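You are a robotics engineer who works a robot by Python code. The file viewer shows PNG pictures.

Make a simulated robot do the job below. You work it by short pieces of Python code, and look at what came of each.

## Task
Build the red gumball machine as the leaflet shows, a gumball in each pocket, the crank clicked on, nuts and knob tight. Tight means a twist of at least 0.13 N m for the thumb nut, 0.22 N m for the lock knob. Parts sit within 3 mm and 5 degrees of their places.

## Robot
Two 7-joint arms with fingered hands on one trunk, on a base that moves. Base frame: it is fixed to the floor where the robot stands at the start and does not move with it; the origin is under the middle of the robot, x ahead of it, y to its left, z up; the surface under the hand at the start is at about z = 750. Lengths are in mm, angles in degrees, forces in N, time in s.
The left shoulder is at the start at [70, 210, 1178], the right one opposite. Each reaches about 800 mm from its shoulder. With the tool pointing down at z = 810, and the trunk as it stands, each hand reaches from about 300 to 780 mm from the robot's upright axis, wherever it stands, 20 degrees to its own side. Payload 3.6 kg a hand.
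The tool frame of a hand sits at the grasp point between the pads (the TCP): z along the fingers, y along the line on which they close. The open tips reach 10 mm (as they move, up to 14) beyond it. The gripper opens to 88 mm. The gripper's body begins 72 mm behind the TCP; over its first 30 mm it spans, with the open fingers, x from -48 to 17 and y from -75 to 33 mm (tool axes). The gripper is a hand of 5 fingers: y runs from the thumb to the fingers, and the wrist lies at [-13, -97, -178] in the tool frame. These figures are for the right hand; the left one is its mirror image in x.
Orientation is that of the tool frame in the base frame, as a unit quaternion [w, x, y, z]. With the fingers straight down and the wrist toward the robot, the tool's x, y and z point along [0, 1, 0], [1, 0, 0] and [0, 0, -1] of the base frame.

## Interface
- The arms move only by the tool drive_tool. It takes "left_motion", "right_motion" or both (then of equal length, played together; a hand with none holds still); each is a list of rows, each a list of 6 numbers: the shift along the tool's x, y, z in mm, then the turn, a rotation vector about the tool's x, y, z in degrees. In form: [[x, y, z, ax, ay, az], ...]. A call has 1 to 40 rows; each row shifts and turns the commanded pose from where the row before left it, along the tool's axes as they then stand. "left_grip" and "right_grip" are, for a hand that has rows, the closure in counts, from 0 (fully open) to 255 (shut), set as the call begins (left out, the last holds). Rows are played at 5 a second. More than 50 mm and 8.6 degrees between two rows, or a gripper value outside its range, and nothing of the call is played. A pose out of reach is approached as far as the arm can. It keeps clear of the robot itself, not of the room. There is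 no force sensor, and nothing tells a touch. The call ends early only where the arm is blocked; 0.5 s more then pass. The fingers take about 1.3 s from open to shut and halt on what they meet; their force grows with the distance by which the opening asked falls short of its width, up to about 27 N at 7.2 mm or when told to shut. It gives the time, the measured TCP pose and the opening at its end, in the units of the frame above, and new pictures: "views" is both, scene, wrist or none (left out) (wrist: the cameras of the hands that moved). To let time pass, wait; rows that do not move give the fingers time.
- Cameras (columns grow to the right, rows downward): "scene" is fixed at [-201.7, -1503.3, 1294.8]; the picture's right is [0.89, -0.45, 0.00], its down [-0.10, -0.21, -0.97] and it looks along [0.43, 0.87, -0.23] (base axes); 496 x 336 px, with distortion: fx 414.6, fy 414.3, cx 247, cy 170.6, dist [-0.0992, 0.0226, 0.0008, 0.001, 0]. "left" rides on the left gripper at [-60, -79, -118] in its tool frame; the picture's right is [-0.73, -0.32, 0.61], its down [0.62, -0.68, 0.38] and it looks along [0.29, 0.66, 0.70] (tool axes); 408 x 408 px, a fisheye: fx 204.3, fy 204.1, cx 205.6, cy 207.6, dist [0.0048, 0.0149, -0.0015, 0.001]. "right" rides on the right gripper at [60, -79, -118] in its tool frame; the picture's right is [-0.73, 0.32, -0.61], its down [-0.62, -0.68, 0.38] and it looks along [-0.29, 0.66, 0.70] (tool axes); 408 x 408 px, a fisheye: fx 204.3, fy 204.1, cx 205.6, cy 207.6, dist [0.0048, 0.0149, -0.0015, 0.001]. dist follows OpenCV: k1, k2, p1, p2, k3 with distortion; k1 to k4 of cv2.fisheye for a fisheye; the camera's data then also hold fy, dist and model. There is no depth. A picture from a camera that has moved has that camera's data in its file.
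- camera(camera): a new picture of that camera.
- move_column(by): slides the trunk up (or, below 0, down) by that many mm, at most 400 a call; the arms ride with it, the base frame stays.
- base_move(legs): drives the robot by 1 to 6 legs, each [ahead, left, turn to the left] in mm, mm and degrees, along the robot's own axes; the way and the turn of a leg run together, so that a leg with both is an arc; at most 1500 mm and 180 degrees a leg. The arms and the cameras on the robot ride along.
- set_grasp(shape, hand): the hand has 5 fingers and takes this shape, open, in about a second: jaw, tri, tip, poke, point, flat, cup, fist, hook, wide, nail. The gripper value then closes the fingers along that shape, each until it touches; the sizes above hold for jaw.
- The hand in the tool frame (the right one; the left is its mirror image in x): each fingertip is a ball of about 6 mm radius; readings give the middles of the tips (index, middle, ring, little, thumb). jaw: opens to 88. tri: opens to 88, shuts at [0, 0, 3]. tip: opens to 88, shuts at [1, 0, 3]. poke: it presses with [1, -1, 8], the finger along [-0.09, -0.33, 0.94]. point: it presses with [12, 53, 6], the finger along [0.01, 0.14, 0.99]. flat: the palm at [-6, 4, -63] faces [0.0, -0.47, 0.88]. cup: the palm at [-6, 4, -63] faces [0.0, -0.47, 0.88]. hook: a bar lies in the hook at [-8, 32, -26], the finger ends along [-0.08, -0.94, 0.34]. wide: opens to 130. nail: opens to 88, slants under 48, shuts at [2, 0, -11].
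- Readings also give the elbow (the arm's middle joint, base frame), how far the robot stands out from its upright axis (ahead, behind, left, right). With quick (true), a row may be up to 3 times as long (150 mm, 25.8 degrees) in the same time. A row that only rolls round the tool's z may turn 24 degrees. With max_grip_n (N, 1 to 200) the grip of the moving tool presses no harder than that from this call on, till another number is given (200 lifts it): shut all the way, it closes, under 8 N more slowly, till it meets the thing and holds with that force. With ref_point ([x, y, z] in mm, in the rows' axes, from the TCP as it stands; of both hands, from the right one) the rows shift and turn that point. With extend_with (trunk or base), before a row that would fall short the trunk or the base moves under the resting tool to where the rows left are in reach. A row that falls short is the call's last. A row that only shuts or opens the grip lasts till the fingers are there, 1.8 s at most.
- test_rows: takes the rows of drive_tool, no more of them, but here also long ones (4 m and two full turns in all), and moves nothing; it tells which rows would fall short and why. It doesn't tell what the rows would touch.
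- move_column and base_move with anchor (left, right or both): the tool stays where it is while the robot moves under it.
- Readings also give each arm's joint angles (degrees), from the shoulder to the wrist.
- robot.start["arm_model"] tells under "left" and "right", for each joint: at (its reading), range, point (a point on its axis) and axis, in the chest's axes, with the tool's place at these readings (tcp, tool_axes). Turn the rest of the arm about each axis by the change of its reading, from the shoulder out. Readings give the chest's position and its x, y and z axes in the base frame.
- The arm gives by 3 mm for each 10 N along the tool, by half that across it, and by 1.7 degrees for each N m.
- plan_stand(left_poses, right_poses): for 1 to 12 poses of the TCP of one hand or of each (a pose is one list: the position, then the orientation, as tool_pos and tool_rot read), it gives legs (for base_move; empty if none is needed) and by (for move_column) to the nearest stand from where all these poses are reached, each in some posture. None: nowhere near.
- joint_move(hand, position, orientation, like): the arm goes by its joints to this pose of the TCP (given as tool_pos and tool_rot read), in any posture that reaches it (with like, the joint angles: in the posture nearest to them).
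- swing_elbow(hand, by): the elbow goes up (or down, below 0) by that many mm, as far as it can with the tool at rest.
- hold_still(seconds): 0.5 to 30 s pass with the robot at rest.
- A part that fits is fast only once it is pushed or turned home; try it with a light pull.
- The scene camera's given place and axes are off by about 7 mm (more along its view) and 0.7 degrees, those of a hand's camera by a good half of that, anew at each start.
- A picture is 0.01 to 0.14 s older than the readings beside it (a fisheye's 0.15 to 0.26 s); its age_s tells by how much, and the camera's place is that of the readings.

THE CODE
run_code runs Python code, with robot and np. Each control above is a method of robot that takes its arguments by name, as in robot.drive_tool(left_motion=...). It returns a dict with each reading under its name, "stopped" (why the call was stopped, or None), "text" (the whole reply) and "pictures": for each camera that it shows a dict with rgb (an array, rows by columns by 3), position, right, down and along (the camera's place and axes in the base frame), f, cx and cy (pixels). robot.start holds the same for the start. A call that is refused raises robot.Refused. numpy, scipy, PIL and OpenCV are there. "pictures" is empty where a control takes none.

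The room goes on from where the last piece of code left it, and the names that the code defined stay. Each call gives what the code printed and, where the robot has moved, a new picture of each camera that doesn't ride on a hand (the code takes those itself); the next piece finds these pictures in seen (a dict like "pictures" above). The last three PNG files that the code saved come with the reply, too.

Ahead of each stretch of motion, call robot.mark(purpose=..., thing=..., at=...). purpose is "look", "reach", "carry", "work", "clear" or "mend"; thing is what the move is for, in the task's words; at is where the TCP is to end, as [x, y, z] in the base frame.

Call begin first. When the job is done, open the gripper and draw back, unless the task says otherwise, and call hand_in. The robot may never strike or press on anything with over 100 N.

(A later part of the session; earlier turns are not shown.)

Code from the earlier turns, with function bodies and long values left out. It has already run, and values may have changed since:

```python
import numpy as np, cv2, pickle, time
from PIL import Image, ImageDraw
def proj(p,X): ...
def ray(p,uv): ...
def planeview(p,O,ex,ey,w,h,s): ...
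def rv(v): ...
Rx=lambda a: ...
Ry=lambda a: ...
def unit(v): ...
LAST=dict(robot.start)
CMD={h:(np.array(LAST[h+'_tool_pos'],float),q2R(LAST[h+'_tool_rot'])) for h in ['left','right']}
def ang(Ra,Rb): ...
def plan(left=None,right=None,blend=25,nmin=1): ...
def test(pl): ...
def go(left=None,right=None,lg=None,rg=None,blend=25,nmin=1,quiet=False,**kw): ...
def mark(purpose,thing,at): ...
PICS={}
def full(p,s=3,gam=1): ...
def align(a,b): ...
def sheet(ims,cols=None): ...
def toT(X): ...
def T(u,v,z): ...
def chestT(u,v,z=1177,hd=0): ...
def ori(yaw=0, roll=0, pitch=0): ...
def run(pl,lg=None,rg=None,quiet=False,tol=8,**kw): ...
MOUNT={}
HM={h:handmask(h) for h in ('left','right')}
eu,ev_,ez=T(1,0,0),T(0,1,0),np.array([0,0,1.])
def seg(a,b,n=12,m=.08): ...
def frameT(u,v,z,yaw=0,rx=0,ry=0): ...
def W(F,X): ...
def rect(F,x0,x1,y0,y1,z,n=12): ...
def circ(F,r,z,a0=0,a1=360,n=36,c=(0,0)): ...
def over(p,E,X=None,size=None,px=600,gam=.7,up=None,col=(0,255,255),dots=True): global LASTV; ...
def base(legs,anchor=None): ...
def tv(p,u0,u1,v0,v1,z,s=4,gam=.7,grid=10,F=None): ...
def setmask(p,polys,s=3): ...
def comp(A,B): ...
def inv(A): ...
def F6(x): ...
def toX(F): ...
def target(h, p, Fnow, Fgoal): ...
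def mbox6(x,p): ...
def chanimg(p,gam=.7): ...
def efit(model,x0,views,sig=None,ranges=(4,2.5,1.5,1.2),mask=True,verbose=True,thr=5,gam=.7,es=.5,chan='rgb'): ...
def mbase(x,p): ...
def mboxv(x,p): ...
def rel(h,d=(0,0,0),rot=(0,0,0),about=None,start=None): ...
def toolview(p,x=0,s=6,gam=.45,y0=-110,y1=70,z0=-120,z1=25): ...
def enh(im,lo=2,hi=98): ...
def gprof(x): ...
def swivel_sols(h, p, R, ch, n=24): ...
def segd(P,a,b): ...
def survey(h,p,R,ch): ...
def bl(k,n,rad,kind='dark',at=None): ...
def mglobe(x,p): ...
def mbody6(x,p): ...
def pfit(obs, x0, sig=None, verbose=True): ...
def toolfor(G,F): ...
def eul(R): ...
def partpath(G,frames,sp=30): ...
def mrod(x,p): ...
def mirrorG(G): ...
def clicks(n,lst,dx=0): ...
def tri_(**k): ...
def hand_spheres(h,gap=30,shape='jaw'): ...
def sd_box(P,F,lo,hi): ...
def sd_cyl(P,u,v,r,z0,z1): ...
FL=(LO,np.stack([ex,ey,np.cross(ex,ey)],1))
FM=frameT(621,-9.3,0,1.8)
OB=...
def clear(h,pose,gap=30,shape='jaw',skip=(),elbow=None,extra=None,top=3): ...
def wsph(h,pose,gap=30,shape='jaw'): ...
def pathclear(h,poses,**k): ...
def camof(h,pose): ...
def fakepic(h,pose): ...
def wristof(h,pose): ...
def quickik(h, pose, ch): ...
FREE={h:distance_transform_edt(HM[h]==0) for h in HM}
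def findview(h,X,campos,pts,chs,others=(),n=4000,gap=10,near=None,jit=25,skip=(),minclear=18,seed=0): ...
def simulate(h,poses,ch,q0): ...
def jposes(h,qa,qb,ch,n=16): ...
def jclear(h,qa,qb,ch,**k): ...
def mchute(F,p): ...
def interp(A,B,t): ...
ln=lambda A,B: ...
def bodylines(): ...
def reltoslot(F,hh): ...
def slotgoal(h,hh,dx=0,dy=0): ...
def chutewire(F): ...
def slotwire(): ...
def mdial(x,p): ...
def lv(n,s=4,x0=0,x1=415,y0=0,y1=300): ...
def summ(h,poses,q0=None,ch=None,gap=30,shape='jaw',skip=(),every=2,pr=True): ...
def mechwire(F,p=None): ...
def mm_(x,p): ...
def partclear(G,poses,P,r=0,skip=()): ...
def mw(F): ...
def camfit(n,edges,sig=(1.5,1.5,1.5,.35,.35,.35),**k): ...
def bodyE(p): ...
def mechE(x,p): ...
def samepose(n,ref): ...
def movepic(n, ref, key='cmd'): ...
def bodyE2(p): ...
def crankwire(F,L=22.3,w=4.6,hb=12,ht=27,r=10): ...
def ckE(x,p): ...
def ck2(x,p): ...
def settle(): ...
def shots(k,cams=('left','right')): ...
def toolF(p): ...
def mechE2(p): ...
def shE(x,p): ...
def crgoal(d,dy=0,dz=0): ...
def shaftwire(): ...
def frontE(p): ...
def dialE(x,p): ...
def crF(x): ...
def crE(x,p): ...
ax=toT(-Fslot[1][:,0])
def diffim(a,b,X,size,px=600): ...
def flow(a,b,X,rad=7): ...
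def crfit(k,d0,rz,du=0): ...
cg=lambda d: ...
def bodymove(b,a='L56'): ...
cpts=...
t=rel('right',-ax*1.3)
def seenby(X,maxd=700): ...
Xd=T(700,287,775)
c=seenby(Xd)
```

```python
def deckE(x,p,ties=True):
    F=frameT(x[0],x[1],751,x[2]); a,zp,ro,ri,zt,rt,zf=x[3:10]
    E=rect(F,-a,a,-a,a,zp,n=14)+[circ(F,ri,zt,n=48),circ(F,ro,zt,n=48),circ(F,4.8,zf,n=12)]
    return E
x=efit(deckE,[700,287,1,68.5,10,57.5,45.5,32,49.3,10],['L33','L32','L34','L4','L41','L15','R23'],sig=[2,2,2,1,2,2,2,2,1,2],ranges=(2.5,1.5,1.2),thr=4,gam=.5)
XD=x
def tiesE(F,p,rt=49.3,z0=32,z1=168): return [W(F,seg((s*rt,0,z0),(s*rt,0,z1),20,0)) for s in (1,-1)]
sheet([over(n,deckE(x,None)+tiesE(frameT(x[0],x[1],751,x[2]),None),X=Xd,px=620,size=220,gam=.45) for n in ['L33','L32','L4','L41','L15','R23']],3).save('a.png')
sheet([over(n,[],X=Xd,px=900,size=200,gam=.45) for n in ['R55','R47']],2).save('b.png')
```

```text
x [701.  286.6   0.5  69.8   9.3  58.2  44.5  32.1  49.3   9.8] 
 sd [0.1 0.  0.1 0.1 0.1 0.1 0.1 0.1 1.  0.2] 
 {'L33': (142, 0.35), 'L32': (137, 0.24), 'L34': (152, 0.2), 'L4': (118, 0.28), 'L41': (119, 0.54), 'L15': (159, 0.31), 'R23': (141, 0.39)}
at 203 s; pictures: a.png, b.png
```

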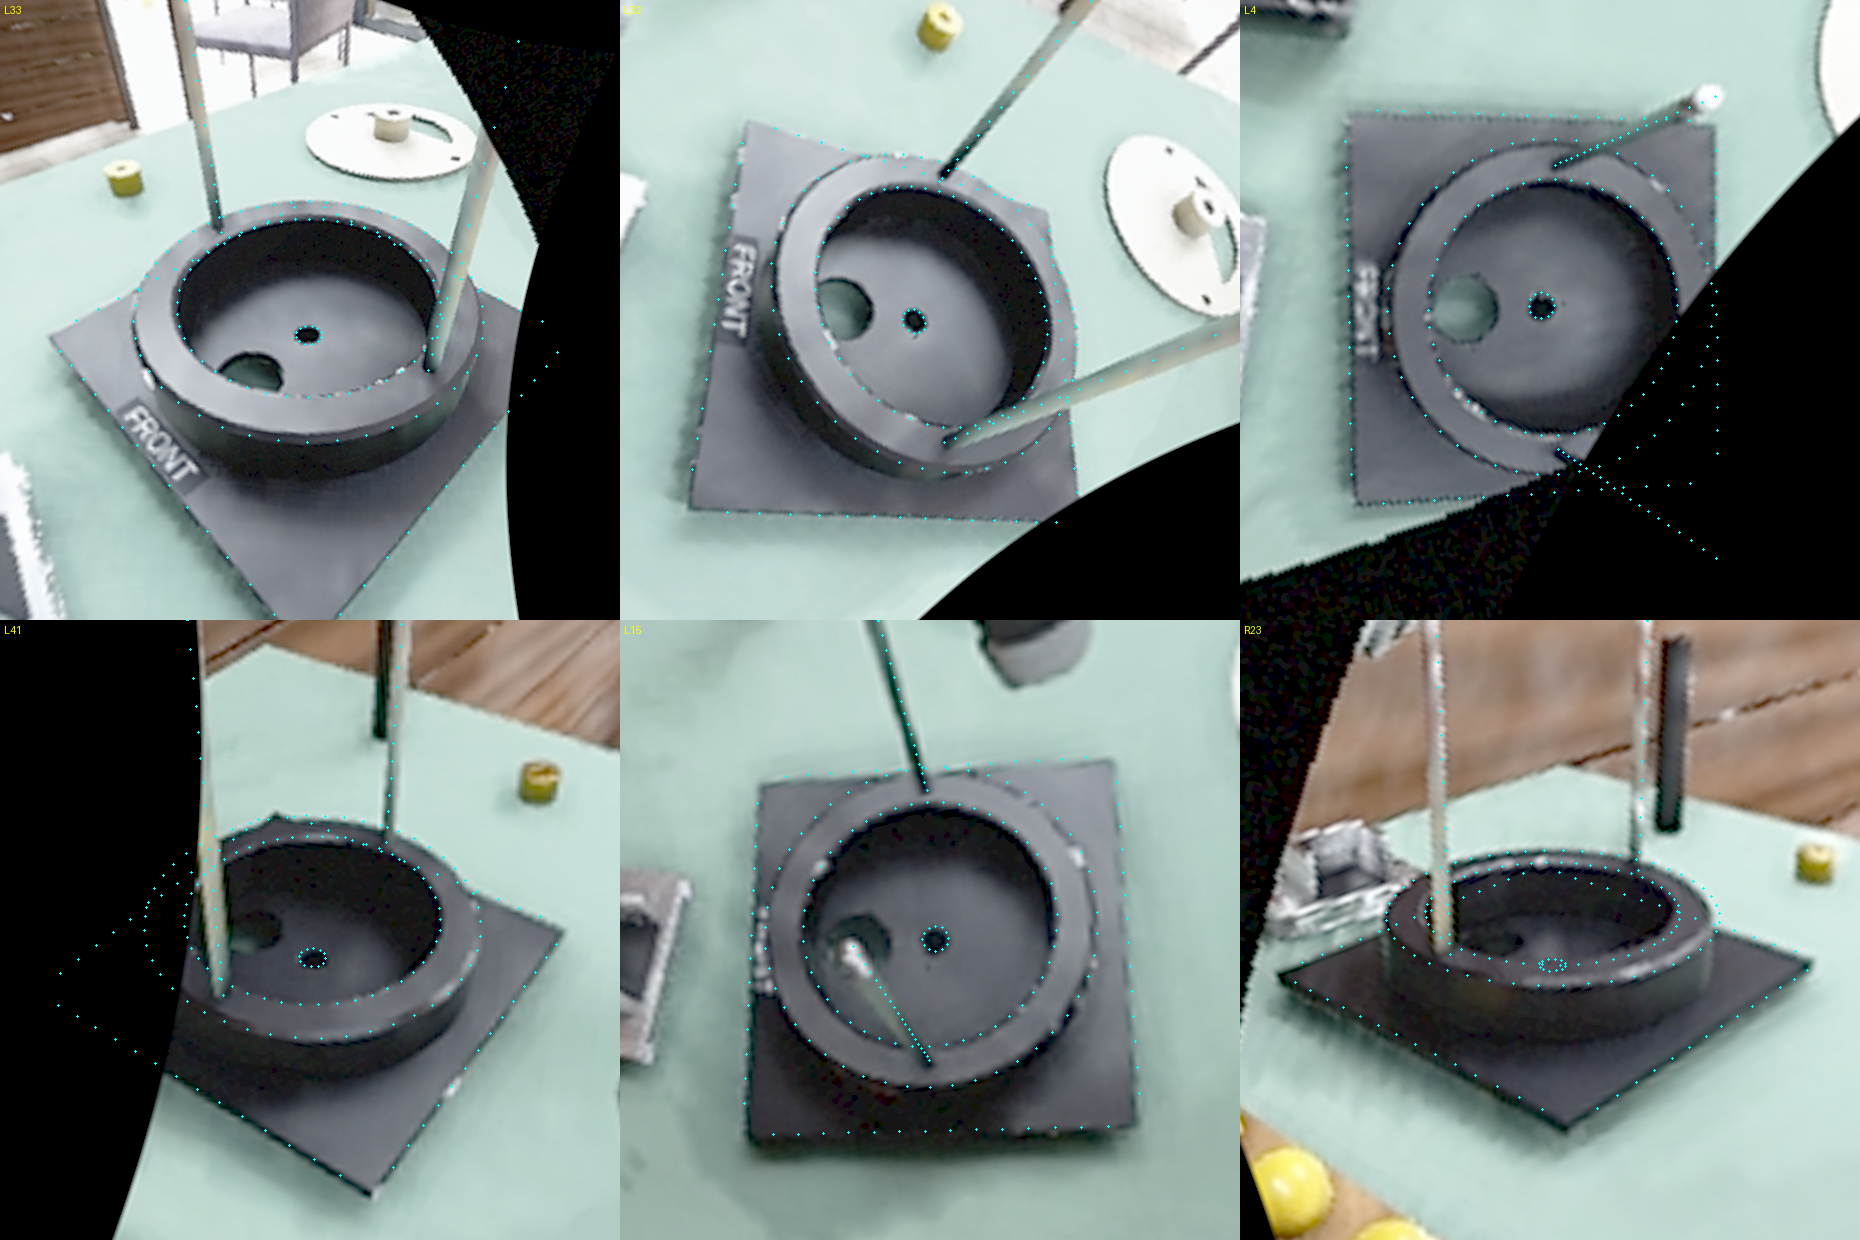

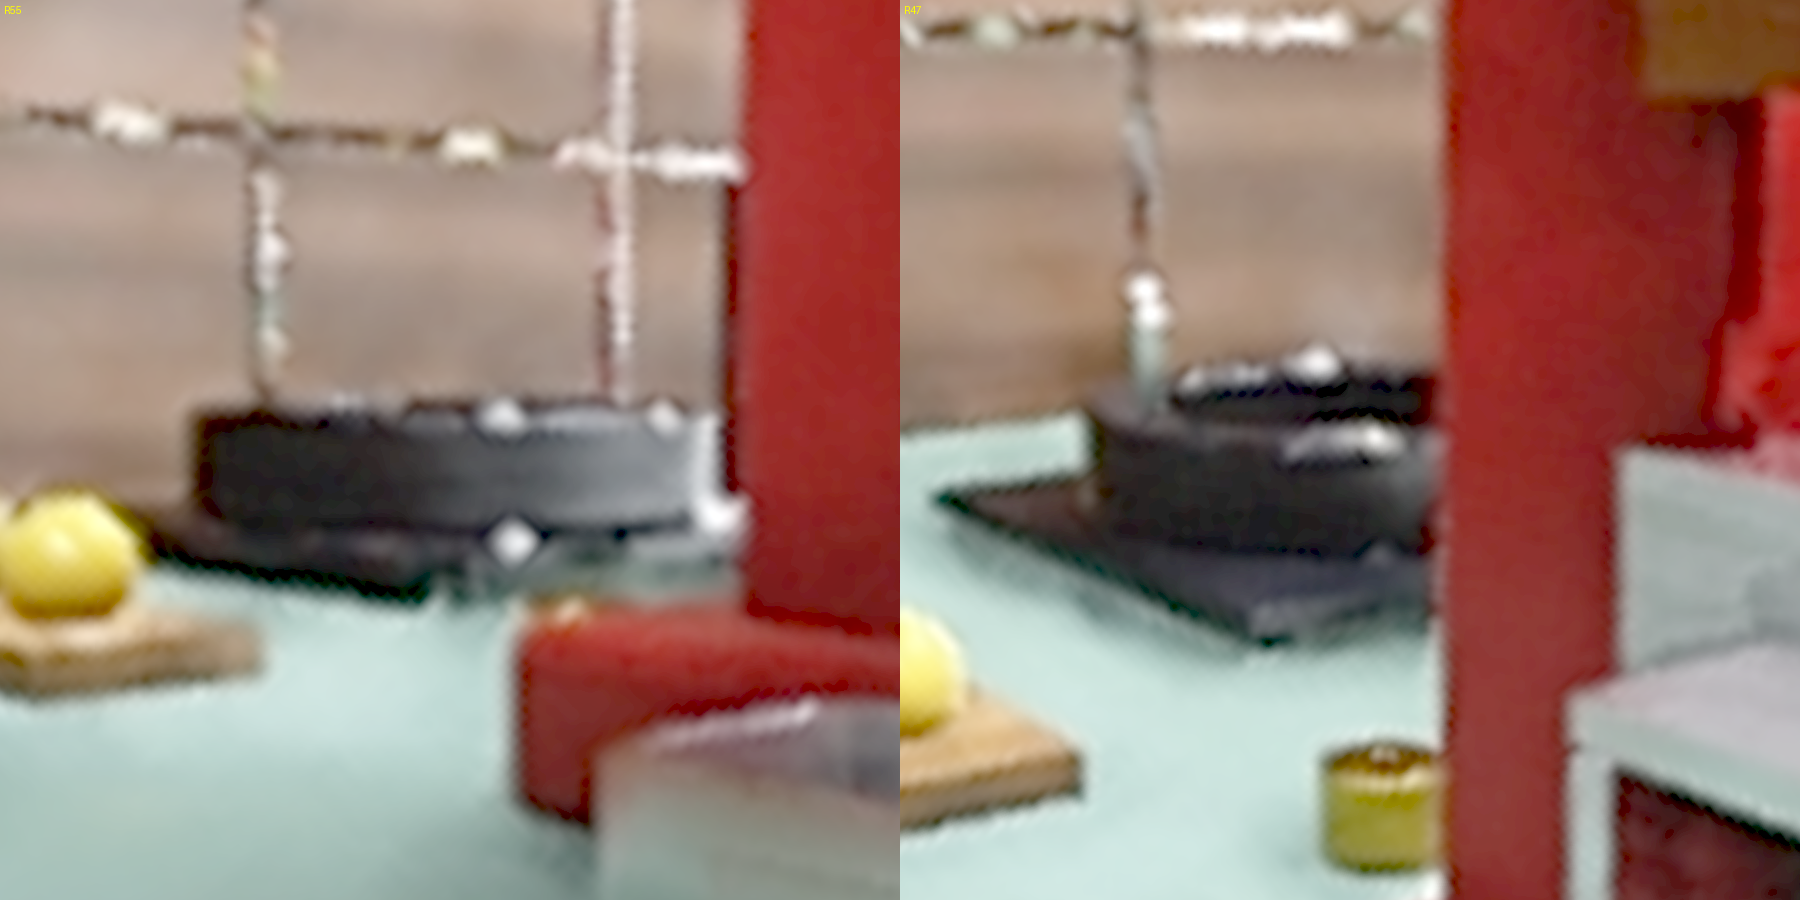

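```python
print(LAST['stands out'])
FD0=frameT(701,286.6,751,0.5)   # x along the tie rods, FRONT at +y
def deckG(psi,pitch=-15,roll=0,zc=19,r=51.3):
    az=np.radians(psi+180); R=ori(psi,0,0)@Rx(pitch)@Ry(roll)
    c=T(701+r*np.cos(az),286.6+r*np.sin(az),751+zc); return (c-R@np.array([0,0,3.]),R)
def deckgoal(z,du=0,dv=0,dyaw=0): return frameT(621.2+du,-9+dv,z,92.2+dyaw)
def comf(h,pose,ch,phs=(60,150)):
    d,o=swivel_sols(h,*pose,ch); o=[x for x in o if phs[0]<=x[0]<=phs[1]]
    if not o: return (-99,round(d),0,0)
    b=max(o,key=lambda x:x[4]); return (round(b[4]),round(d),b[0],b[5])
import time; t0=time.time()
for psi in (-70,-60,-50):
  for roll in (-20,0,20):
    pk=deckG(psi,-15,roll); G=comp(inv(pk),FD0); top=toolfor(G,deckgoal(1120)); bot=toolfor(G,deckgoal(895))
    print(psi,roll,'wrist',np.round(toT(wristof('left',pk))),'pick',[comf('left',pk,chestT(u,-93,z)) for u,z in ((140,1100),(200,1190))],
      '\n     bot',[comf('left',bot,chestT(u,v,z,hd)) for u,v,z,hd in ((140,-93,1190,0),(67,-93,1190,0),(0,-93,1190,0),(100,-230,1190,0),(140,-93,1190,25))],
      '\n     top',[comf('left',top,chestT(u,v,z,hd)) for u,v,z,hd in ((140,-93,1400,0),(67,-93,1400,0),(0,-93,1400,0),(100,-230,1400,0),(140,-93,1400,25))])
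print(time.time()-t0)
```

```text
[595.0, 267.0, 530.0, 361.0]
-70 -20 wrist [706. 488. 905.] pick [(-99, 652, 0, 0), (-99, 642, 0, 0)] 
     bot [(-9, 284, np.int64(60), 6), (4, 342, np.int64(60), 6), (15, 399, np.int64(60), 6), (10, 289, np.int64(90), 4), (7, 363, np.int64(60), 6)] 
     top [(-9, 277, np.int64(60), 6), (4, 336, np.int64(60), 6), (15, 394, np.int64(60), 6), (9, 282, np.int64(90), 4), (7, 358, np.int64(60), 6)]
-70 0 wrist [647. 471. 920.] pick [(1, 593, np.int64(75), 6), (8, 586, np.int64(75), 6)] 
     bot [(-15, 321, np.int64(60), 6), (-6, 377, np.int64(60), 6), (3, 433, np.int64(60), 6), (-2, 303, np.int64(60), 6), (-3, 399, np.int64(60), 6)] 
     top [(-15, 315, np.int64(60), 6), (-6, 372, np.int64(60), 6), (2, 429, np.int64(60), 6), (-2, 297, np.int64(60), 6), (-4, 394, np.int64(60), 6)]
-70 20 wrist [589. 448. 913.] pick [(26, 539, np.int64(90), 5), (8, 539, np.int64(135), 6)] 
     bot [(-23, 376, np.int64(60), 6), (-17, 429, np.int64(60), 6), (-10, 482, np.int64(60), 6), (-16, 340, np.int64(60), 6), (-15, 450, np.int64(60), 6)] 
     top [(-24, 371, np.int64(60), 6), (-18, 424, np.int64(60), 6), (-11, 478, np.int64(60), 6), (-16, 335, np.int64(60), 6), (-16, 446, np.int64(60), 6)]
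-60 -20 wrist [671. 486. 905.] pick [(-99, 624, 0, 0), (-99, 617, 0, 0)] 
     bot [(-15, 303, np.int64(60), 6), (-4, 359, np.int64(60), 6), (6, 414, np.int64(60), 6), (2, 293, np.int64(60), 6), (-1, 380, np.int64(60), 6)] 
     top [(-15, 297, np.int64(60), 6), (-4, 353, np.int64(60), 6), (6, 410, np.int64(60), 6), (2, 286, np.int64(60), 6), (-1, 375, np.int64(60), 6)]
-60 0 wrist [616. 459. 920.] pick [(15, 563, np.int64(90), 6), (19, 559, np.int64(90), 6)] 
     bot [(-18, 349, np.int64(60), 6), (-11, 403, np.int64(60), 6), (-3, 458, np.int64(60), 6), (-9, 320, np.int64(60), 6), (-8, 425, np.int64(60), 6)] 
     top [(-19, 343, np.int64(60), 6), (-11, 399, np.int64(60), 6), (-4, 454, np.int64(60), 6), (-9, 315, np.int64(60), 6), (-9, 421, np.int64(60), 6)]
-60 20 wrist [563. 426. 913.] pick [(33, 507, np.int64(105), 6), (35, 510, np.int64(105), 6)] 
     bot [(-25, 408, np.int64(60), 6), (-20, 461, np.int64(60), 6), (-14, 514, np.int64(60), 6), (-20, 368, np.int64(60), 6), (-27, 482, np.int64(75), 6)] 
     top [(-26, 403, np.int64(60), 6), (-21, 457, np.int64(60), 6), (-15, 510, np.int64(60), 6), (-20, 363, np.int64(60), 6), (-28, 479, np.int64(75), 6)]
-50 -20 wrist [637. 478. 905.] pick [(0, 594, np.int64(75), 6), (5, 591, np.int64(75), 6)] 
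     bot [(-19, 329, np.int64(60), 6), (-9, 382, np.int64(60), 6), (0, 436, np.int64(60), 6), (-7, 305, np.int64(60), 6), (-7, 404, np.int64(60), 6)] 
     top [(-19, 323, np.int64(60), 6), (-10, 377, np.int64(60), 6), (-1, 432, np.int64(60), 6), (-7, 299, np.int64(60), 6), (-7, 399, np.int64(60), 6)]
-50 0 wrist [587. 442. 920.] pick [(29, 532, np.int64(90), 6), (31, 531, np.int64(90), 6)] 
     bot [(-20, 379, np.int64(60), 6), (-14, 433, np.int64(60), 6), (-8, 486, np.int64(60), 6), (-13, 344, np.int64(60), 6), (-13, 454, np.int64(60), 6)] 
     top [(-21, 374, np.int64(60), 6), (-15, 428, np.int64(60), 6), (-9, 483, np.int64(60), 6), (-14, 339, np.int64(60), 6), (-13, 450, np.int64(60), 6)]
-50 20 wrist [541. 400. 913.] pick [(45, 476, np.int64(90), 5), (46, 482, np.int64(105), 6)] 
     bot [(-27, 440, np.int64(60), 6), (-23, 494, np.int64(60), 6), (-18, 547, np.int64(60), 6), (-22, 399, np.int64(60), 6), (-42, 515, np.int64(105), 6)] 
     top [(-28, 436, np.int64(60), 6), (-24, 490, np.int64(60), 6), (-19, 543, np.int64(60), 6), (-23, 395, np.int64(60), 6), (-40, 512, np.int64(90), 6)]
86.05304503440857
at 203 s; pictures: none, as the robot has not moved
```

```python
def bend(h,pose,ch,phs=(60,75,90,105,120,135)):
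    S=ch[0]+ch[1]@np.array([68,210 if h=='left' else -210,0]); Wp=wristof(h,pose); d=np.linalg.norm(Wp-S)
    if d>592 or d<250: return 199,round(d)
    a=(Wp-S)/d; up=unit(ez-a*a[2]); side=np.cross(up,a)*(1 if h=='left' else -1); t=(d*d+308.3**2-293**2)/(2*d); r=np.sqrt(max(308.3**2-t*t,1)); hx=pose[1]@np.array([0,.604,.797]); best=199
    for ph in phs:
        E=S+a*t+r*(np.cos(np.radians(ph))*up+np.sin(np.radians(ph))*side)
        if h=='left' and toT(E)[1]>450: continue
        best=min(best,np.degrees(np.arccos(unit(Wp-E)@hx)))
    return round(best),round(d)
for pitch in (-5,):
 for psi in (-110,-90,-75,-60):
  for roll in (-20,-10,0,10,20):
    pk=deckG(psi,pitch,roll); G=comp(inv(pk),FD0); top=toolfor(G,deckgoal(1120)); bot=toolfor(G,deckgoal(895))
    print(pitch,psi,roll,'wr',np.round(toT(wristof('left',pk))),'pick',[bend('left',pk,chestT(u,-93,z)) for u,z in ((200,1100),(200,1190))],
      'bot',[bend('left',bot,chestT(u,v,z,hd)) for u,v,z,hd in ((200,-93,1400,0),(140,-93,1400,0),(67,-93,1400,0),(67,-200,1400,0))],
      'top',[bend('left',top,chestT(u,v,z,hd)) for u,v,z,hd in ((200,-93,1400,0),(140,-93,1400,0),(67,-93,1400,0),(0,-93,1400,0),(67,-200,1400,0))])
```

```text
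-5 -110 -20 wr [826. 414. 927.] pick [(199, 655), (199, 685)] bot [(23, 397), (18, 434), (9, 485), (7, 495)] top [(199, 246), (25, 301), (17, 370), (14, 435), (11, 384)]
-5 -110 -10 wr [798. 425. 937.] pick [(199, 634), (199, 663)] bot [(36, 385), (32, 421), (22, 471), (10, 476)] top [(199, 234), (38, 290), (29, 359), (23, 424), (18, 365)]
-5 -110 0 wr [769. 436. 942.] pick [(199, 615), (199, 644)] bot [(47, 379), (45, 414), (34, 464), (23, 461)] top [(199, 229), (50, 284), (41, 352), (34, 416), (29, 349)]
-5 -110 10 wr [739. 447. 941.] pick [(199, 597), (199, 627)] bot [(58, 380), (54, 414), (45, 462), (35, 453)] top [(199, 231), (63, 283), (53, 350), (45, 413), (41, 337)]
-5 -110 20 wr [710. 457. 935.] pick [(88, 581), (199, 613)] bot [(69, 389), (63, 421), (55, 466), (45, 450)] top [(199, 240), (74, 288), (64, 352), (56, 413), (54, 330)]
-5 -90 -20 wr [775. 449. 927.] pick [(199, 630), (199, 661)] bot [(40, 384), (38, 417), (33, 464), (20, 463)] top [(199, 223), (51, 276), (40, 343), (32, 407), (27, 342)]
-5 -90 -10 wr [745. 450. 937.] pick [(199, 604), (199, 634)] bot [(54, 381), (51, 414), (43, 462), (33, 454)] top [(199, 228), (60, 280), (50, 346), (43, 409), (39, 336)]
-5 -90 0 wr [714. 450. 942.] pick [(86, 578), (199, 609)] bot [(68, 386), (62, 418), (51, 465), (43, 450)] top [(199, 240), (70, 290), (60, 355), (53, 417), (50, 335)]
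-5 -90 10 wr [682. 450. 941.] pick [(74, 555), (77, 587)] bot [(77, 397), (69, 429), (59, 476), (53, 453)] top [(86, 258), (79, 305), (70, 367), (62, 428), (62, 338)]
-5 -90 20 wr [651. 450. 935.] pick [(63, 533), (65, 568)] bot [(82, 415), (75, 446), (66, 491), (62, 462)] top [(93, 280), (87, 324), (79, 384), (72, 442), (72, 347)]
-5 -75 -20 wr [730. 462. 927.] pick [(199, 602), (199, 634)] bot [(59, 388), (53, 418), (47, 464), (37, 452)] top [(199, 229), (68, 278), (57, 342), (48, 404), (45, 327)]
-5 -75 -10 wr [701. 456. 937.] pick [(83, 573), (199, 605)] bot [(71, 391), (65, 423), (54, 469), (47, 451)] top [(199, 245), (74, 293), (64, 356), (56, 417), (55, 332)]
-5 -75 0 wr [671. 448. 942.] pick [(69, 545), (71, 577)] bot [(77, 402), (70, 434), (60, 481), (55, 456)] top [(87, 267), (80, 313), (72, 374), (65, 434), (64, 342)]
-5 -75 10 wr [640. 440. 941.] pick [(57, 518), (57, 552)] bot [(80, 420), (74, 452), (66, 498), (62, 467)] top [(92, 292), (86, 337), (79, 396), (73, 454), (73, 357)]
-5 -75 20 wr [611. 431. 935.] pick [(46, 493), (46, 530)] bot [(84, 443), (79, 475), (71, 520), (69, 484)] top [(97, 320), (93, 363), (87, 420), (81, 477), (82, 375)]
-5 -60 -20 wr [684. 464. 927.] pick [(81, 569), (199, 602)] bot [(76, 402), (69, 432), (59, 476), (51, 454)] top [(89, 253), (80, 298), (70, 359), (62, 418), (61, 329)]
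-5 -60 -10 wr [657. 450. 937.] pick [(66, 538), (67, 571)] bot [(79, 411), (72, 442), (62, 487), (58, 460)] top [(89, 276), (83, 320), (75, 380), (68, 439), (68, 344)]
-5 -60 0 wr [630. 435. 942.] pick [(52, 507), (52, 542)] bot [(79, 427), (74, 459), (66, 505), (63, 473)] top [(92, 302), (87, 346), (81, 405), (75, 463), (75, 364)]
-5 -60 10 wr [603. 419. 941.] pick [(40, 478), (39, 515)] bot [(81, 449), (77, 482), (71, 528), (68, 491)] top [(96, 332), (92, 375), (87, 433), (82, 490), (82, 388)]
-5 -60 20 wr [576. 403. 935.] pick [(27, 451), (27, 492)] bot [(85, 475), (82, 508), (76, 554), (74, 514)] top [(100, 363), (98, 405), (94, 462), (89, 518), (89, 413)]
at 203 s; pictures: none, as the robot has not moved
```

```python
OB['crank']=lambda P:sd_box(P,FM,[-106,-26,850],[-78,24,868])
pk=deckG(-75,-5,0); GD=comp(inv(pk),FD0); top=toolfor(GD,deckgoal(1120)); bot=toolfor(GD,deckgoal(895))
chA=chestT(212,-93,1193); chB=chestT(50,-93,1400); chB2=chestT(50,-93,1190)
survey('left',*pk,chA); survey('left',*top,chB)
ptsv=np.vstack([W(deckgoal(1125),[(70,70,0),(70,-70,0),(-70,70,0),(-70,-70,0)]),T(621,-9,1060)[None]])
oth=[wsph('left',top,14,'tri')]
vr=findview('right',T(621,-9,1110),T(500,-130,1040),ptsv,[chB],others=oth,n=3000,near=CMD['right'],jit=35)
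```

```text
dist 572 wrist [671. 448. 942.]
  ph 60 [  64.   58. -105.   47.  155.  -64. -115.] elbow [ 444.  361. 1106.] margin 9 j5 leaf 527 rod 408
  ph 75 [  53.   58.  -81.   47.  139.  -67. -110.] elbow [ 431.  362. 1086.] margin 14 j6 leaf 527 rod 412
  ph 90 [  43.   56.  -59.   47.  123.  -72. -106.] elbow [ 420.  358. 1064.] margin 9 j6 leaf 522 rod 412
  ph 105 [  35.   52.  -39.   47.  109.  -77. -103.] elbow [ 414.  348. 1042.] margin 4 j6 leaf 512 rod 406
dist 389 wrist [ 461.  -44. 1311.]
  ph 30 [ 123.    3. -147.  111.   61.  -52.  136.] elbow [ 390.  116. 1546.] margin 0 j3 leaf 357 rod 259
  ph 45 [ 115.   12. -137.  111.   57.  -63.  128.] elbow [ 402.  162. 1511.] margin 10 j3 leaf 357 rod 259
  ph 60 [ 106.   20. -125.  111.   51.  -73.  120.] elbow [ 408.  200. 1464.] margin 8 j6 leaf 357 rod 259
63 tcp [ 523.  -18. 1113.] eul [-59. -68. 176.] (24, 'other') cam [ 498. -135. 1015.] px [106. 282.] [(478, array([67., 50., 41.]))]
64 tcp [ 563.    3. 1049.] eul [-143.  -26.  116.] (43, 'rod') cam [ 489. -133. 1041.] px [129. 297.] [(476, array([58., 44., 27.]))]
75 tcp [ 503.  -64. 1142.] eul [ -32.  -67. -154.] (38, 'other') cam [ 465. -165. 1032.] px [ 84. 249.] [(443, array([73., 54., 43.]))]
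77 tcp [ 624. -116. 1125.] eul [ 17. -43. -78.] (47, 'other') cam [ 496. -147. 1045.] px [149. 141.] [(462, array([74., 55., 36.]))]
at 203 s; pictures: none, as the robot has not moved
```

```python
def findview2(h,X,campos,pts,chs,shifts,obst,others=(),n=5000,gap=10,near=None,jit=30,minclear=22,seed=0,maxb=62,shape='jaw',skip=()):
    rs=np.random.default_rng(seed); out=[]; m=MOUNT[h]; fp=fakepic(h,(np.zeros(3),np.eye(3)))
    for i in range(n):
        c=np.asarray(campos)+rs.normal(size=3)*jit*.5; uv=rs.uniform(40,368,2)
        if FREE[h][int(uv[1]),int(uv[0])]<25: continue
        dc=ray(fp,uv); d=unit(X-c); R=rv(d*rs.uniform(0,360))@align(dc,d); pose=(c-R@m[0],R)
        ks=[quickik(h,pose,ch) for ch in chs]
        if any(k[1] is None or not(275<k[0]<570) or sorted(k[1])[1]>maxb for k in ks): continue
        q=proj(fakepic(h,pose),pts)
        if q.min()<5 or q.max()>402 or FREE[h][q[:,1].astype(int),q[:,0].astype(int)].min()<4: continue
        S=wsph(h,pose,gap,shape); cl=[(round(float((f(S[:,:3])-S[:,3]).min())),'obst') for f in obst]
        if len(others): cl+=clear(h,pose,gap,shape,elbow=ks[0][2][1],extra=np.vstack(others),skip=skip)[:1]
        for s in shifts: cl+=[clear(h,(pose[0]+s,R),gap,shape,elbow=ks[0][2][j]+s,skip=skip)[0] for j in (1,2)]
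        cl=min(cl)
        if cl[0]<minclear: continue
        ref=near or CMD[h]; out.append((ang(ref[1],R)+.1*np.linalg.norm(ref[0]-pose[0])+.5*np.linalg.norm(c-campos)-.5*min(cl[0],35),pose,cl,toT(c),uv,ks))
    out.sort(key=lambda o:o[0])
    for o in out[:5]: print('%.0f'%o[0],'tcp',np.round(toT(o[1][0])),'eul',np.round(eul(o[1][1])),o[2],'cam',np.round(o[3]),'px',np.round(o[4]),[(round(k[0]),np.round(k[1])) for k in o[5]])
    return [o[1] for o in out]
col=lambda P:sd_box(P,FM,[-72,-72,890],[72,72,1300])
vr=findview2('right',T(621,-9,1115),T(470,-110,1075),ptsv,[chB],[np.zeros(3),np.array([0,0,-120.]),np.array([0,0,-230.])],[col],others=oth,n=6000,jit=40)
```

```text
59 tcp [ 501.   -9. 1153.] eul [-109.  -58.  145.] (28, 'other') cam [ 449. -132. 1076.] px [ 79. 218.] [(404, array([70., 49., 26.]))]
60 tcp [ 509.   13. 1141.] eul [ -50.  -75. -167.] (26, 'obst') cam [ 457.  -99. 1048.] px [ 85. 301.] [(435, array([67., 46., 27.]))]
70 tcp [ 500.   -6. 1156.] eul [-130.  -71.  112.] (27, 'other') cam [ 447. -144. 1108.] px [ 79. 260.] [(372, array([48., 26.,  7.]))]
78 tcp [ 502.  -54. 1163.] eul [ -15.  -73. -127.] (22, 'other') cam [ 430. -150. 1066.] px [ 91. 246.] [(392, array([71., 48., 27.]))]
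at 203 s; pictures: none, as the robot has not moved
```

```python
DU=145
lpre=(pk[0]+T(-DU,0,185),pk[1])
lm=(T(570,200,960),interp(CMD['left'],lpre,.5)[1])
r1=rel('right',(-45,-3,5)); rrest=(T(345,-300,905),rel('right',rot=(0,8,10))[1])
pl=plan(left=[lm,lpre],right=[r1+(25,),rrest]); test(pl)
summ('left',pl['left'],gap=40,shape='tri'); summ('right',pl['right'],gap=60,shape='tri')
print(pathclear('left',[(lpre[0]+T(d,0,0),lpre[1]) for d in range(0,DU+10,10)],gap=30,shape='tri'))
print(pathclear('right',[(rrest[0]+T(d,0,0),rrest[1]) for d in range(0,DU+10,10)],gap=30,shape='tri'))
print(pathclear('left',[(pk[0]+T(0,0,d),pk[1]) for d in range(0,190,10)],gap=30,shape='tri',skip=('deck',)))
```

```text
11 rows: every row is in reach
left fingertips at the last pose, as now bent (base frame): [[410.0, 466.0, 958.0], [423.0, 475.0, 958.0], [410.0, 518.0, 1004.0], [417.0, 525.0, 1010.0], [379.0, 526.0, 953.0]]
right fingertips at the last pose, as now bent (base frame): [[408.0, -135.0, 894.0], [408.0, -134.0, 908.0], [390.0, -196.0, 927.0], [386.0, -199.0, 938.0], [449.0, -199.0, 907.0]]
left
[[  83.3   60.5 -105.3   95.1  108.2  -28.1  -31.5    0.   308.2  368.2 1165.4]
 [  84.2   67.  -100.8   96.5  116.4  -37.8  -44.4    0.   280.   386.2 1173.5]
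 [  85.7   72.1  -97.5   95.5  122.7  -48.   -55.     0.   255.9  398.1 1180.8]
 [  84.9   74.8  -95.7   89.   128.8  -57.2  -68.1    0.   242.7  403.4 1181.1]
 [  84.5   75.6  -95.3   80.2  133.   -66.5  -80.     0.   238.8  404.9 1180.9]
 [  85.9   75.   -97.5   72.2  135.6  -73.7  -88.8    0.   241.8  403.8 1182.2]]
[((23, 10), 'wall'), ((38, 0), 'body'), ((81, 7), 'ties'), ((92, 0), 'mech'), ((95, 0), 'rod')]
right
[[  30.7   23.6  -90.4  101.   -70.9  -44.8    7.8    0.3  284.1 -401.3  941.6]
 [  27.7   30.7  -92.6  111.   -72.2  -47.1    5.2    0.   263.2 -437.   946.3]
 [  27.    45.9  -94.8  122.5  -77.7  -45.1   11.4    0.   238.9 -505.6  983.6]
 [  26.6   61.9  -97.8  129.9  -89.8  -42.8   24.7    0.   207.3 -562.4 1039.7]
 [  27.4   77.9 -102.2  133.  -108.4  -43.1   44.9    0.   171.6 -599.4 1108.9]
 [  27.9   89.  -104.9  132.1 -123.9  -46.3   61.9    0.   143.8 -611.7 1160.5]]
[((6, 0), 'crank'), ((10, 0), 'knob'), ((21, 0), 'table'), ((22, 0), 'chute'), ((23, 0), 'wheel')]
[((23, 0), 'wall'), ((37, 10), 'ties'), ((161, 0), 'lid'), ((164, 15), 'deck'), ((167, 0), 'balls')]
[((33, 15), 'leaf'), ((85, 6), 'table'), ((112, 15), 'strut'), ((141, 12), 'wood'), ((147, 6), 'knob')]
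[((11, 0), 'table'), ((23, 0), 'ties'), ((23, 0), 'wall'), ((89, 0), 'balls'), ((130, 0), 'spacer')]
at 203 s; pictures: scene
```

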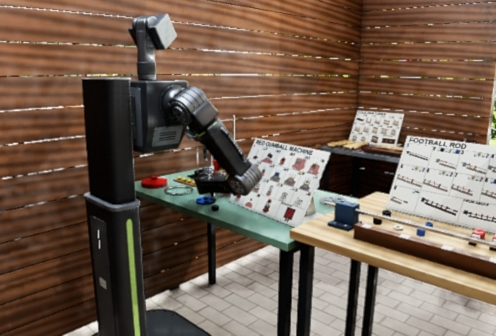

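```python
r1=rel('right',(-40,-2,18))
pl=plan(left=[lm,lpre],right=[r1+(22,),rrest])
mark('reach','deck',pk[0]+[0,0,185])
run(pl,lg=165)
base([[DU,0,0]])
shots(67)
sheet([over('L67',deckE(XD,None)+tiesE(FD0,None),X=Xd,px=900,size=260,gam=.45),full(PICS['R67'],2)]).save('a.png')
```

```text
left T [541.  337.6 959.4] errT [-1.6  1.2  1.4] rerr [-0.  -0.   0.1] gap 29.6 
   q [82.5, 75.7, -93.0, 73.0, 134.1, -74.0, -87.8] elbowT [ 237.4  404.1 1179.6]
right T [ 345.8 -300.3  903.5] errT [ 0.8 -0.3 -1.5] rerr [-0.  0. -0.] gap 63.3 
   q [25.8, 88.7, -103.0, 131.6, -124.4, -46.6, 62.1] elbowT [ 143.1 -610.  1162.3]
t 206.1 chestT [  65.7  -92.5 1194.6] stopped None
left T [684.6 338.5 959.1] errT [0. 0. 0.] rerr [0. 0. 0.] gap 29.6 
   q [82.6, 75.8, -93.0, 73.2, 134.0, -74.0, -87.7] elbowT [ 382.3  407.4 1178.4]
right T [ 489.4 -299.4  906. ] errT [0. 0. 0.] rerr [0. 0. 0.] gap 63.3 
   q [25.7, 88.9, -103.0, 131.7, -124.4, -46.7, 62.1] elbowT [ 290.5 -612.  1160.4]
t 208.2 chestT [ 210.3  -94.6 1194.1] stopped None
[530.0, 267.0, 601.0, 582.0] [228.7, -20.9, 19.6]
at 209 s; pictures: scene, a.png
```

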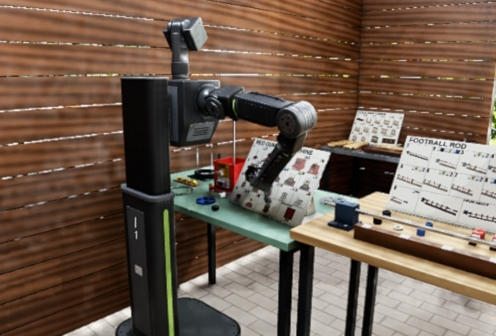

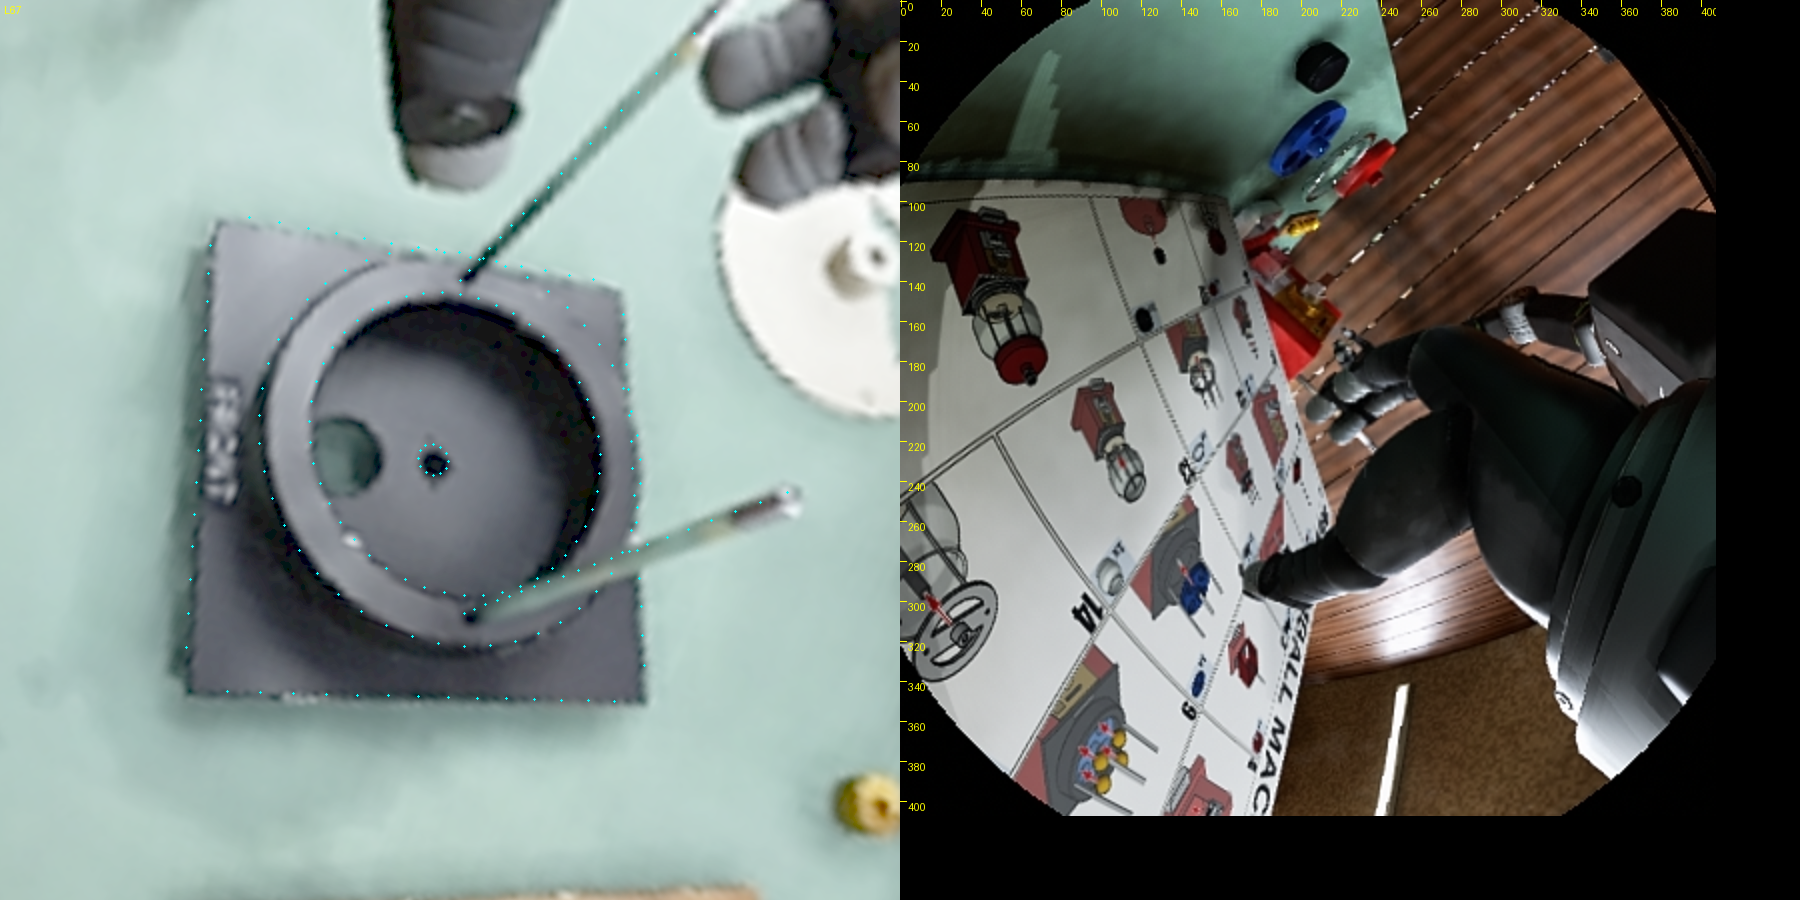

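```python
def lv(n,s=4,x0=0,x1=415,y0=0,y1=300,gam=.7):
    p=PICS[n]; a=planeview(p,W(FL,[x0,y0,0]),FL[1][:,0],FL[1][:,1],x1-x0,y1-y0,s); return Image.fromarray((255*(a/255.)**gam).astype(np.uint8))
lv('R67',7,90,350,80,300).save('a.png')
test(plan(left=[pk+(30,)]))
```

```text
8 rows: every row is in reach
left fingertips at the last pose, as now bent (base frame): [[543.0, 525.0, 772.0], [555.0, 533.0, 771.0], [549.0, 566.0, 819.0], [556.0, 573.0, 825.0], [525.0, 564.0, 768.0]]
at 209 s; pictures: scene, a.png
```

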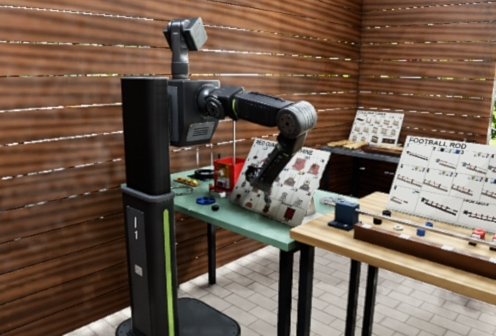

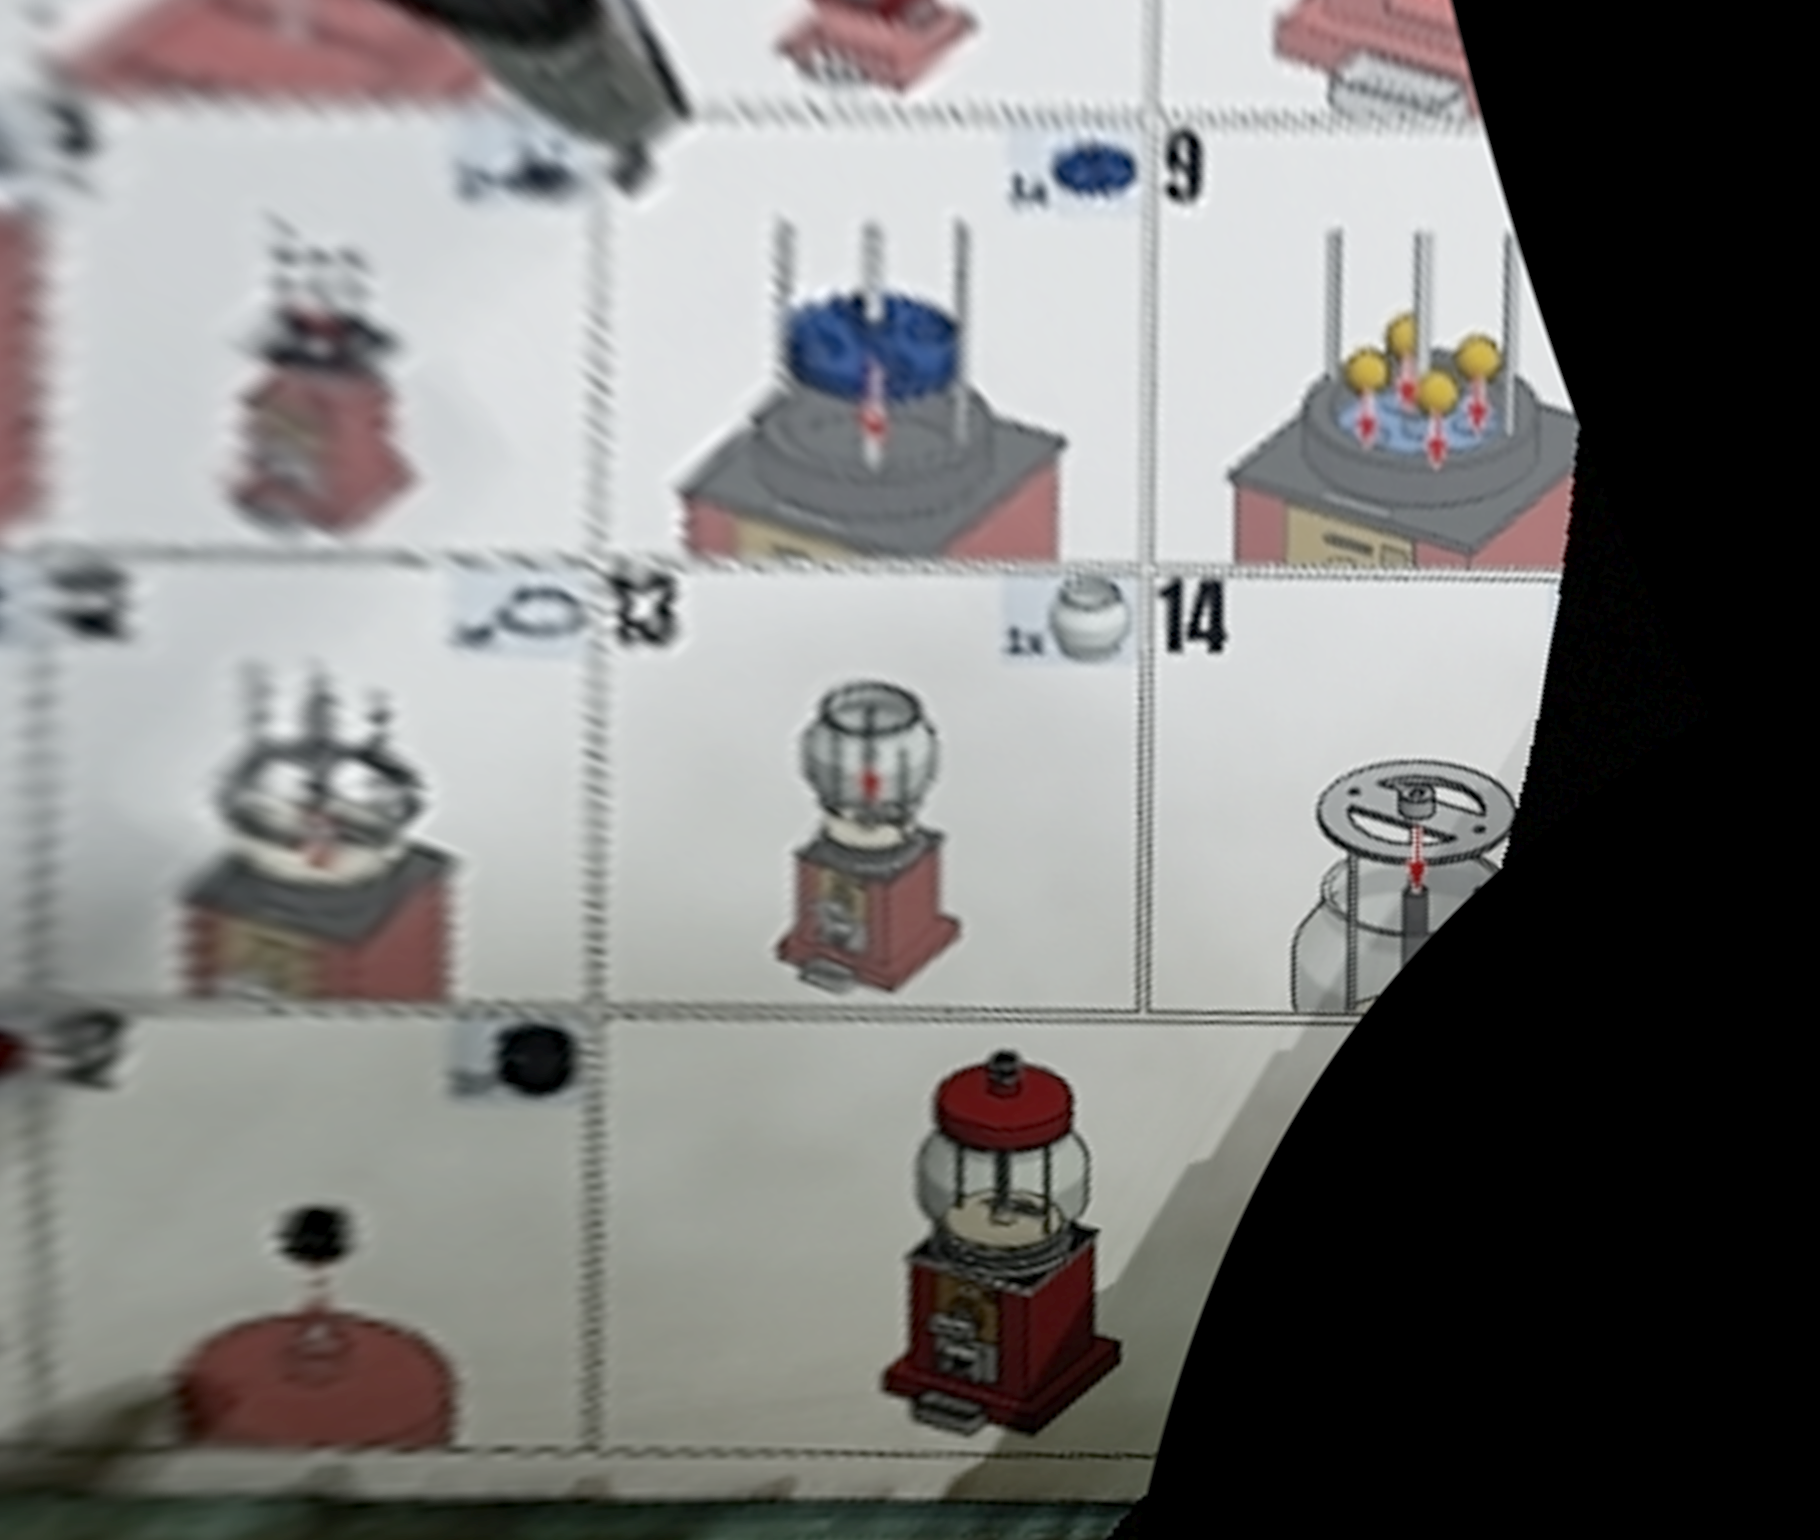

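```python
pk=deckG(-75,-5,0,zc=20.5); pk=(pk[0]+T(-0.5,0,0),pk[1])
mark('reach','deck',pk[0])
go(left=[(pk[0]+[0,0,35],pk[1],38),pk+(16,)])
shots(68,['left']); p=PICS['L68']
x=efit(lambda x,p:deckE(np.r_[x[:3],XD[3:]],p),XD[:3],['L68'],sig=[3,3,2],ranges=(2.5,1.5,1.2),thr=4,gam=.5)
FD0=frameT(x[0],x[1],751,x[2]); tp=W(p['toolb'],np.array(LAST['left_fingertips'])[[0,1,4]]); q=W(inv(FD0),tp); print(q,np.hypot(q[:,0],q[:,1]))
over('L68',deckE(np.r_[x[:3],XD[3:]],p),X=T(690,320,775),px=1000,size=200,gam=.45).save('a.png')
```

```text
left T [686.8 336.4 775. ] errT [-0.4  0.   0.5] rerr [0.1 0.1 0.3] gap 29.6 
   q [58.6, 58.5, -93.0, 47.5, 146.5, -64.9, -112.3] elbowT [ 436.8  364.1 1102.6]
t 210.7 chestT [ 211.1  -94.5 1196.6] stopped None
x [701.6 287.    1.2] 
 sd [0.1 0.2 0.2] 
 {'L68': (65, 0.32)}
[[-14.8  27.1  21.9]
 [ -0.9  30.5  21.5]
 [-17.7  70.9  18.7]] [30.9 30.5 73.1]
at 211 s; pictures: scene, a.png
```

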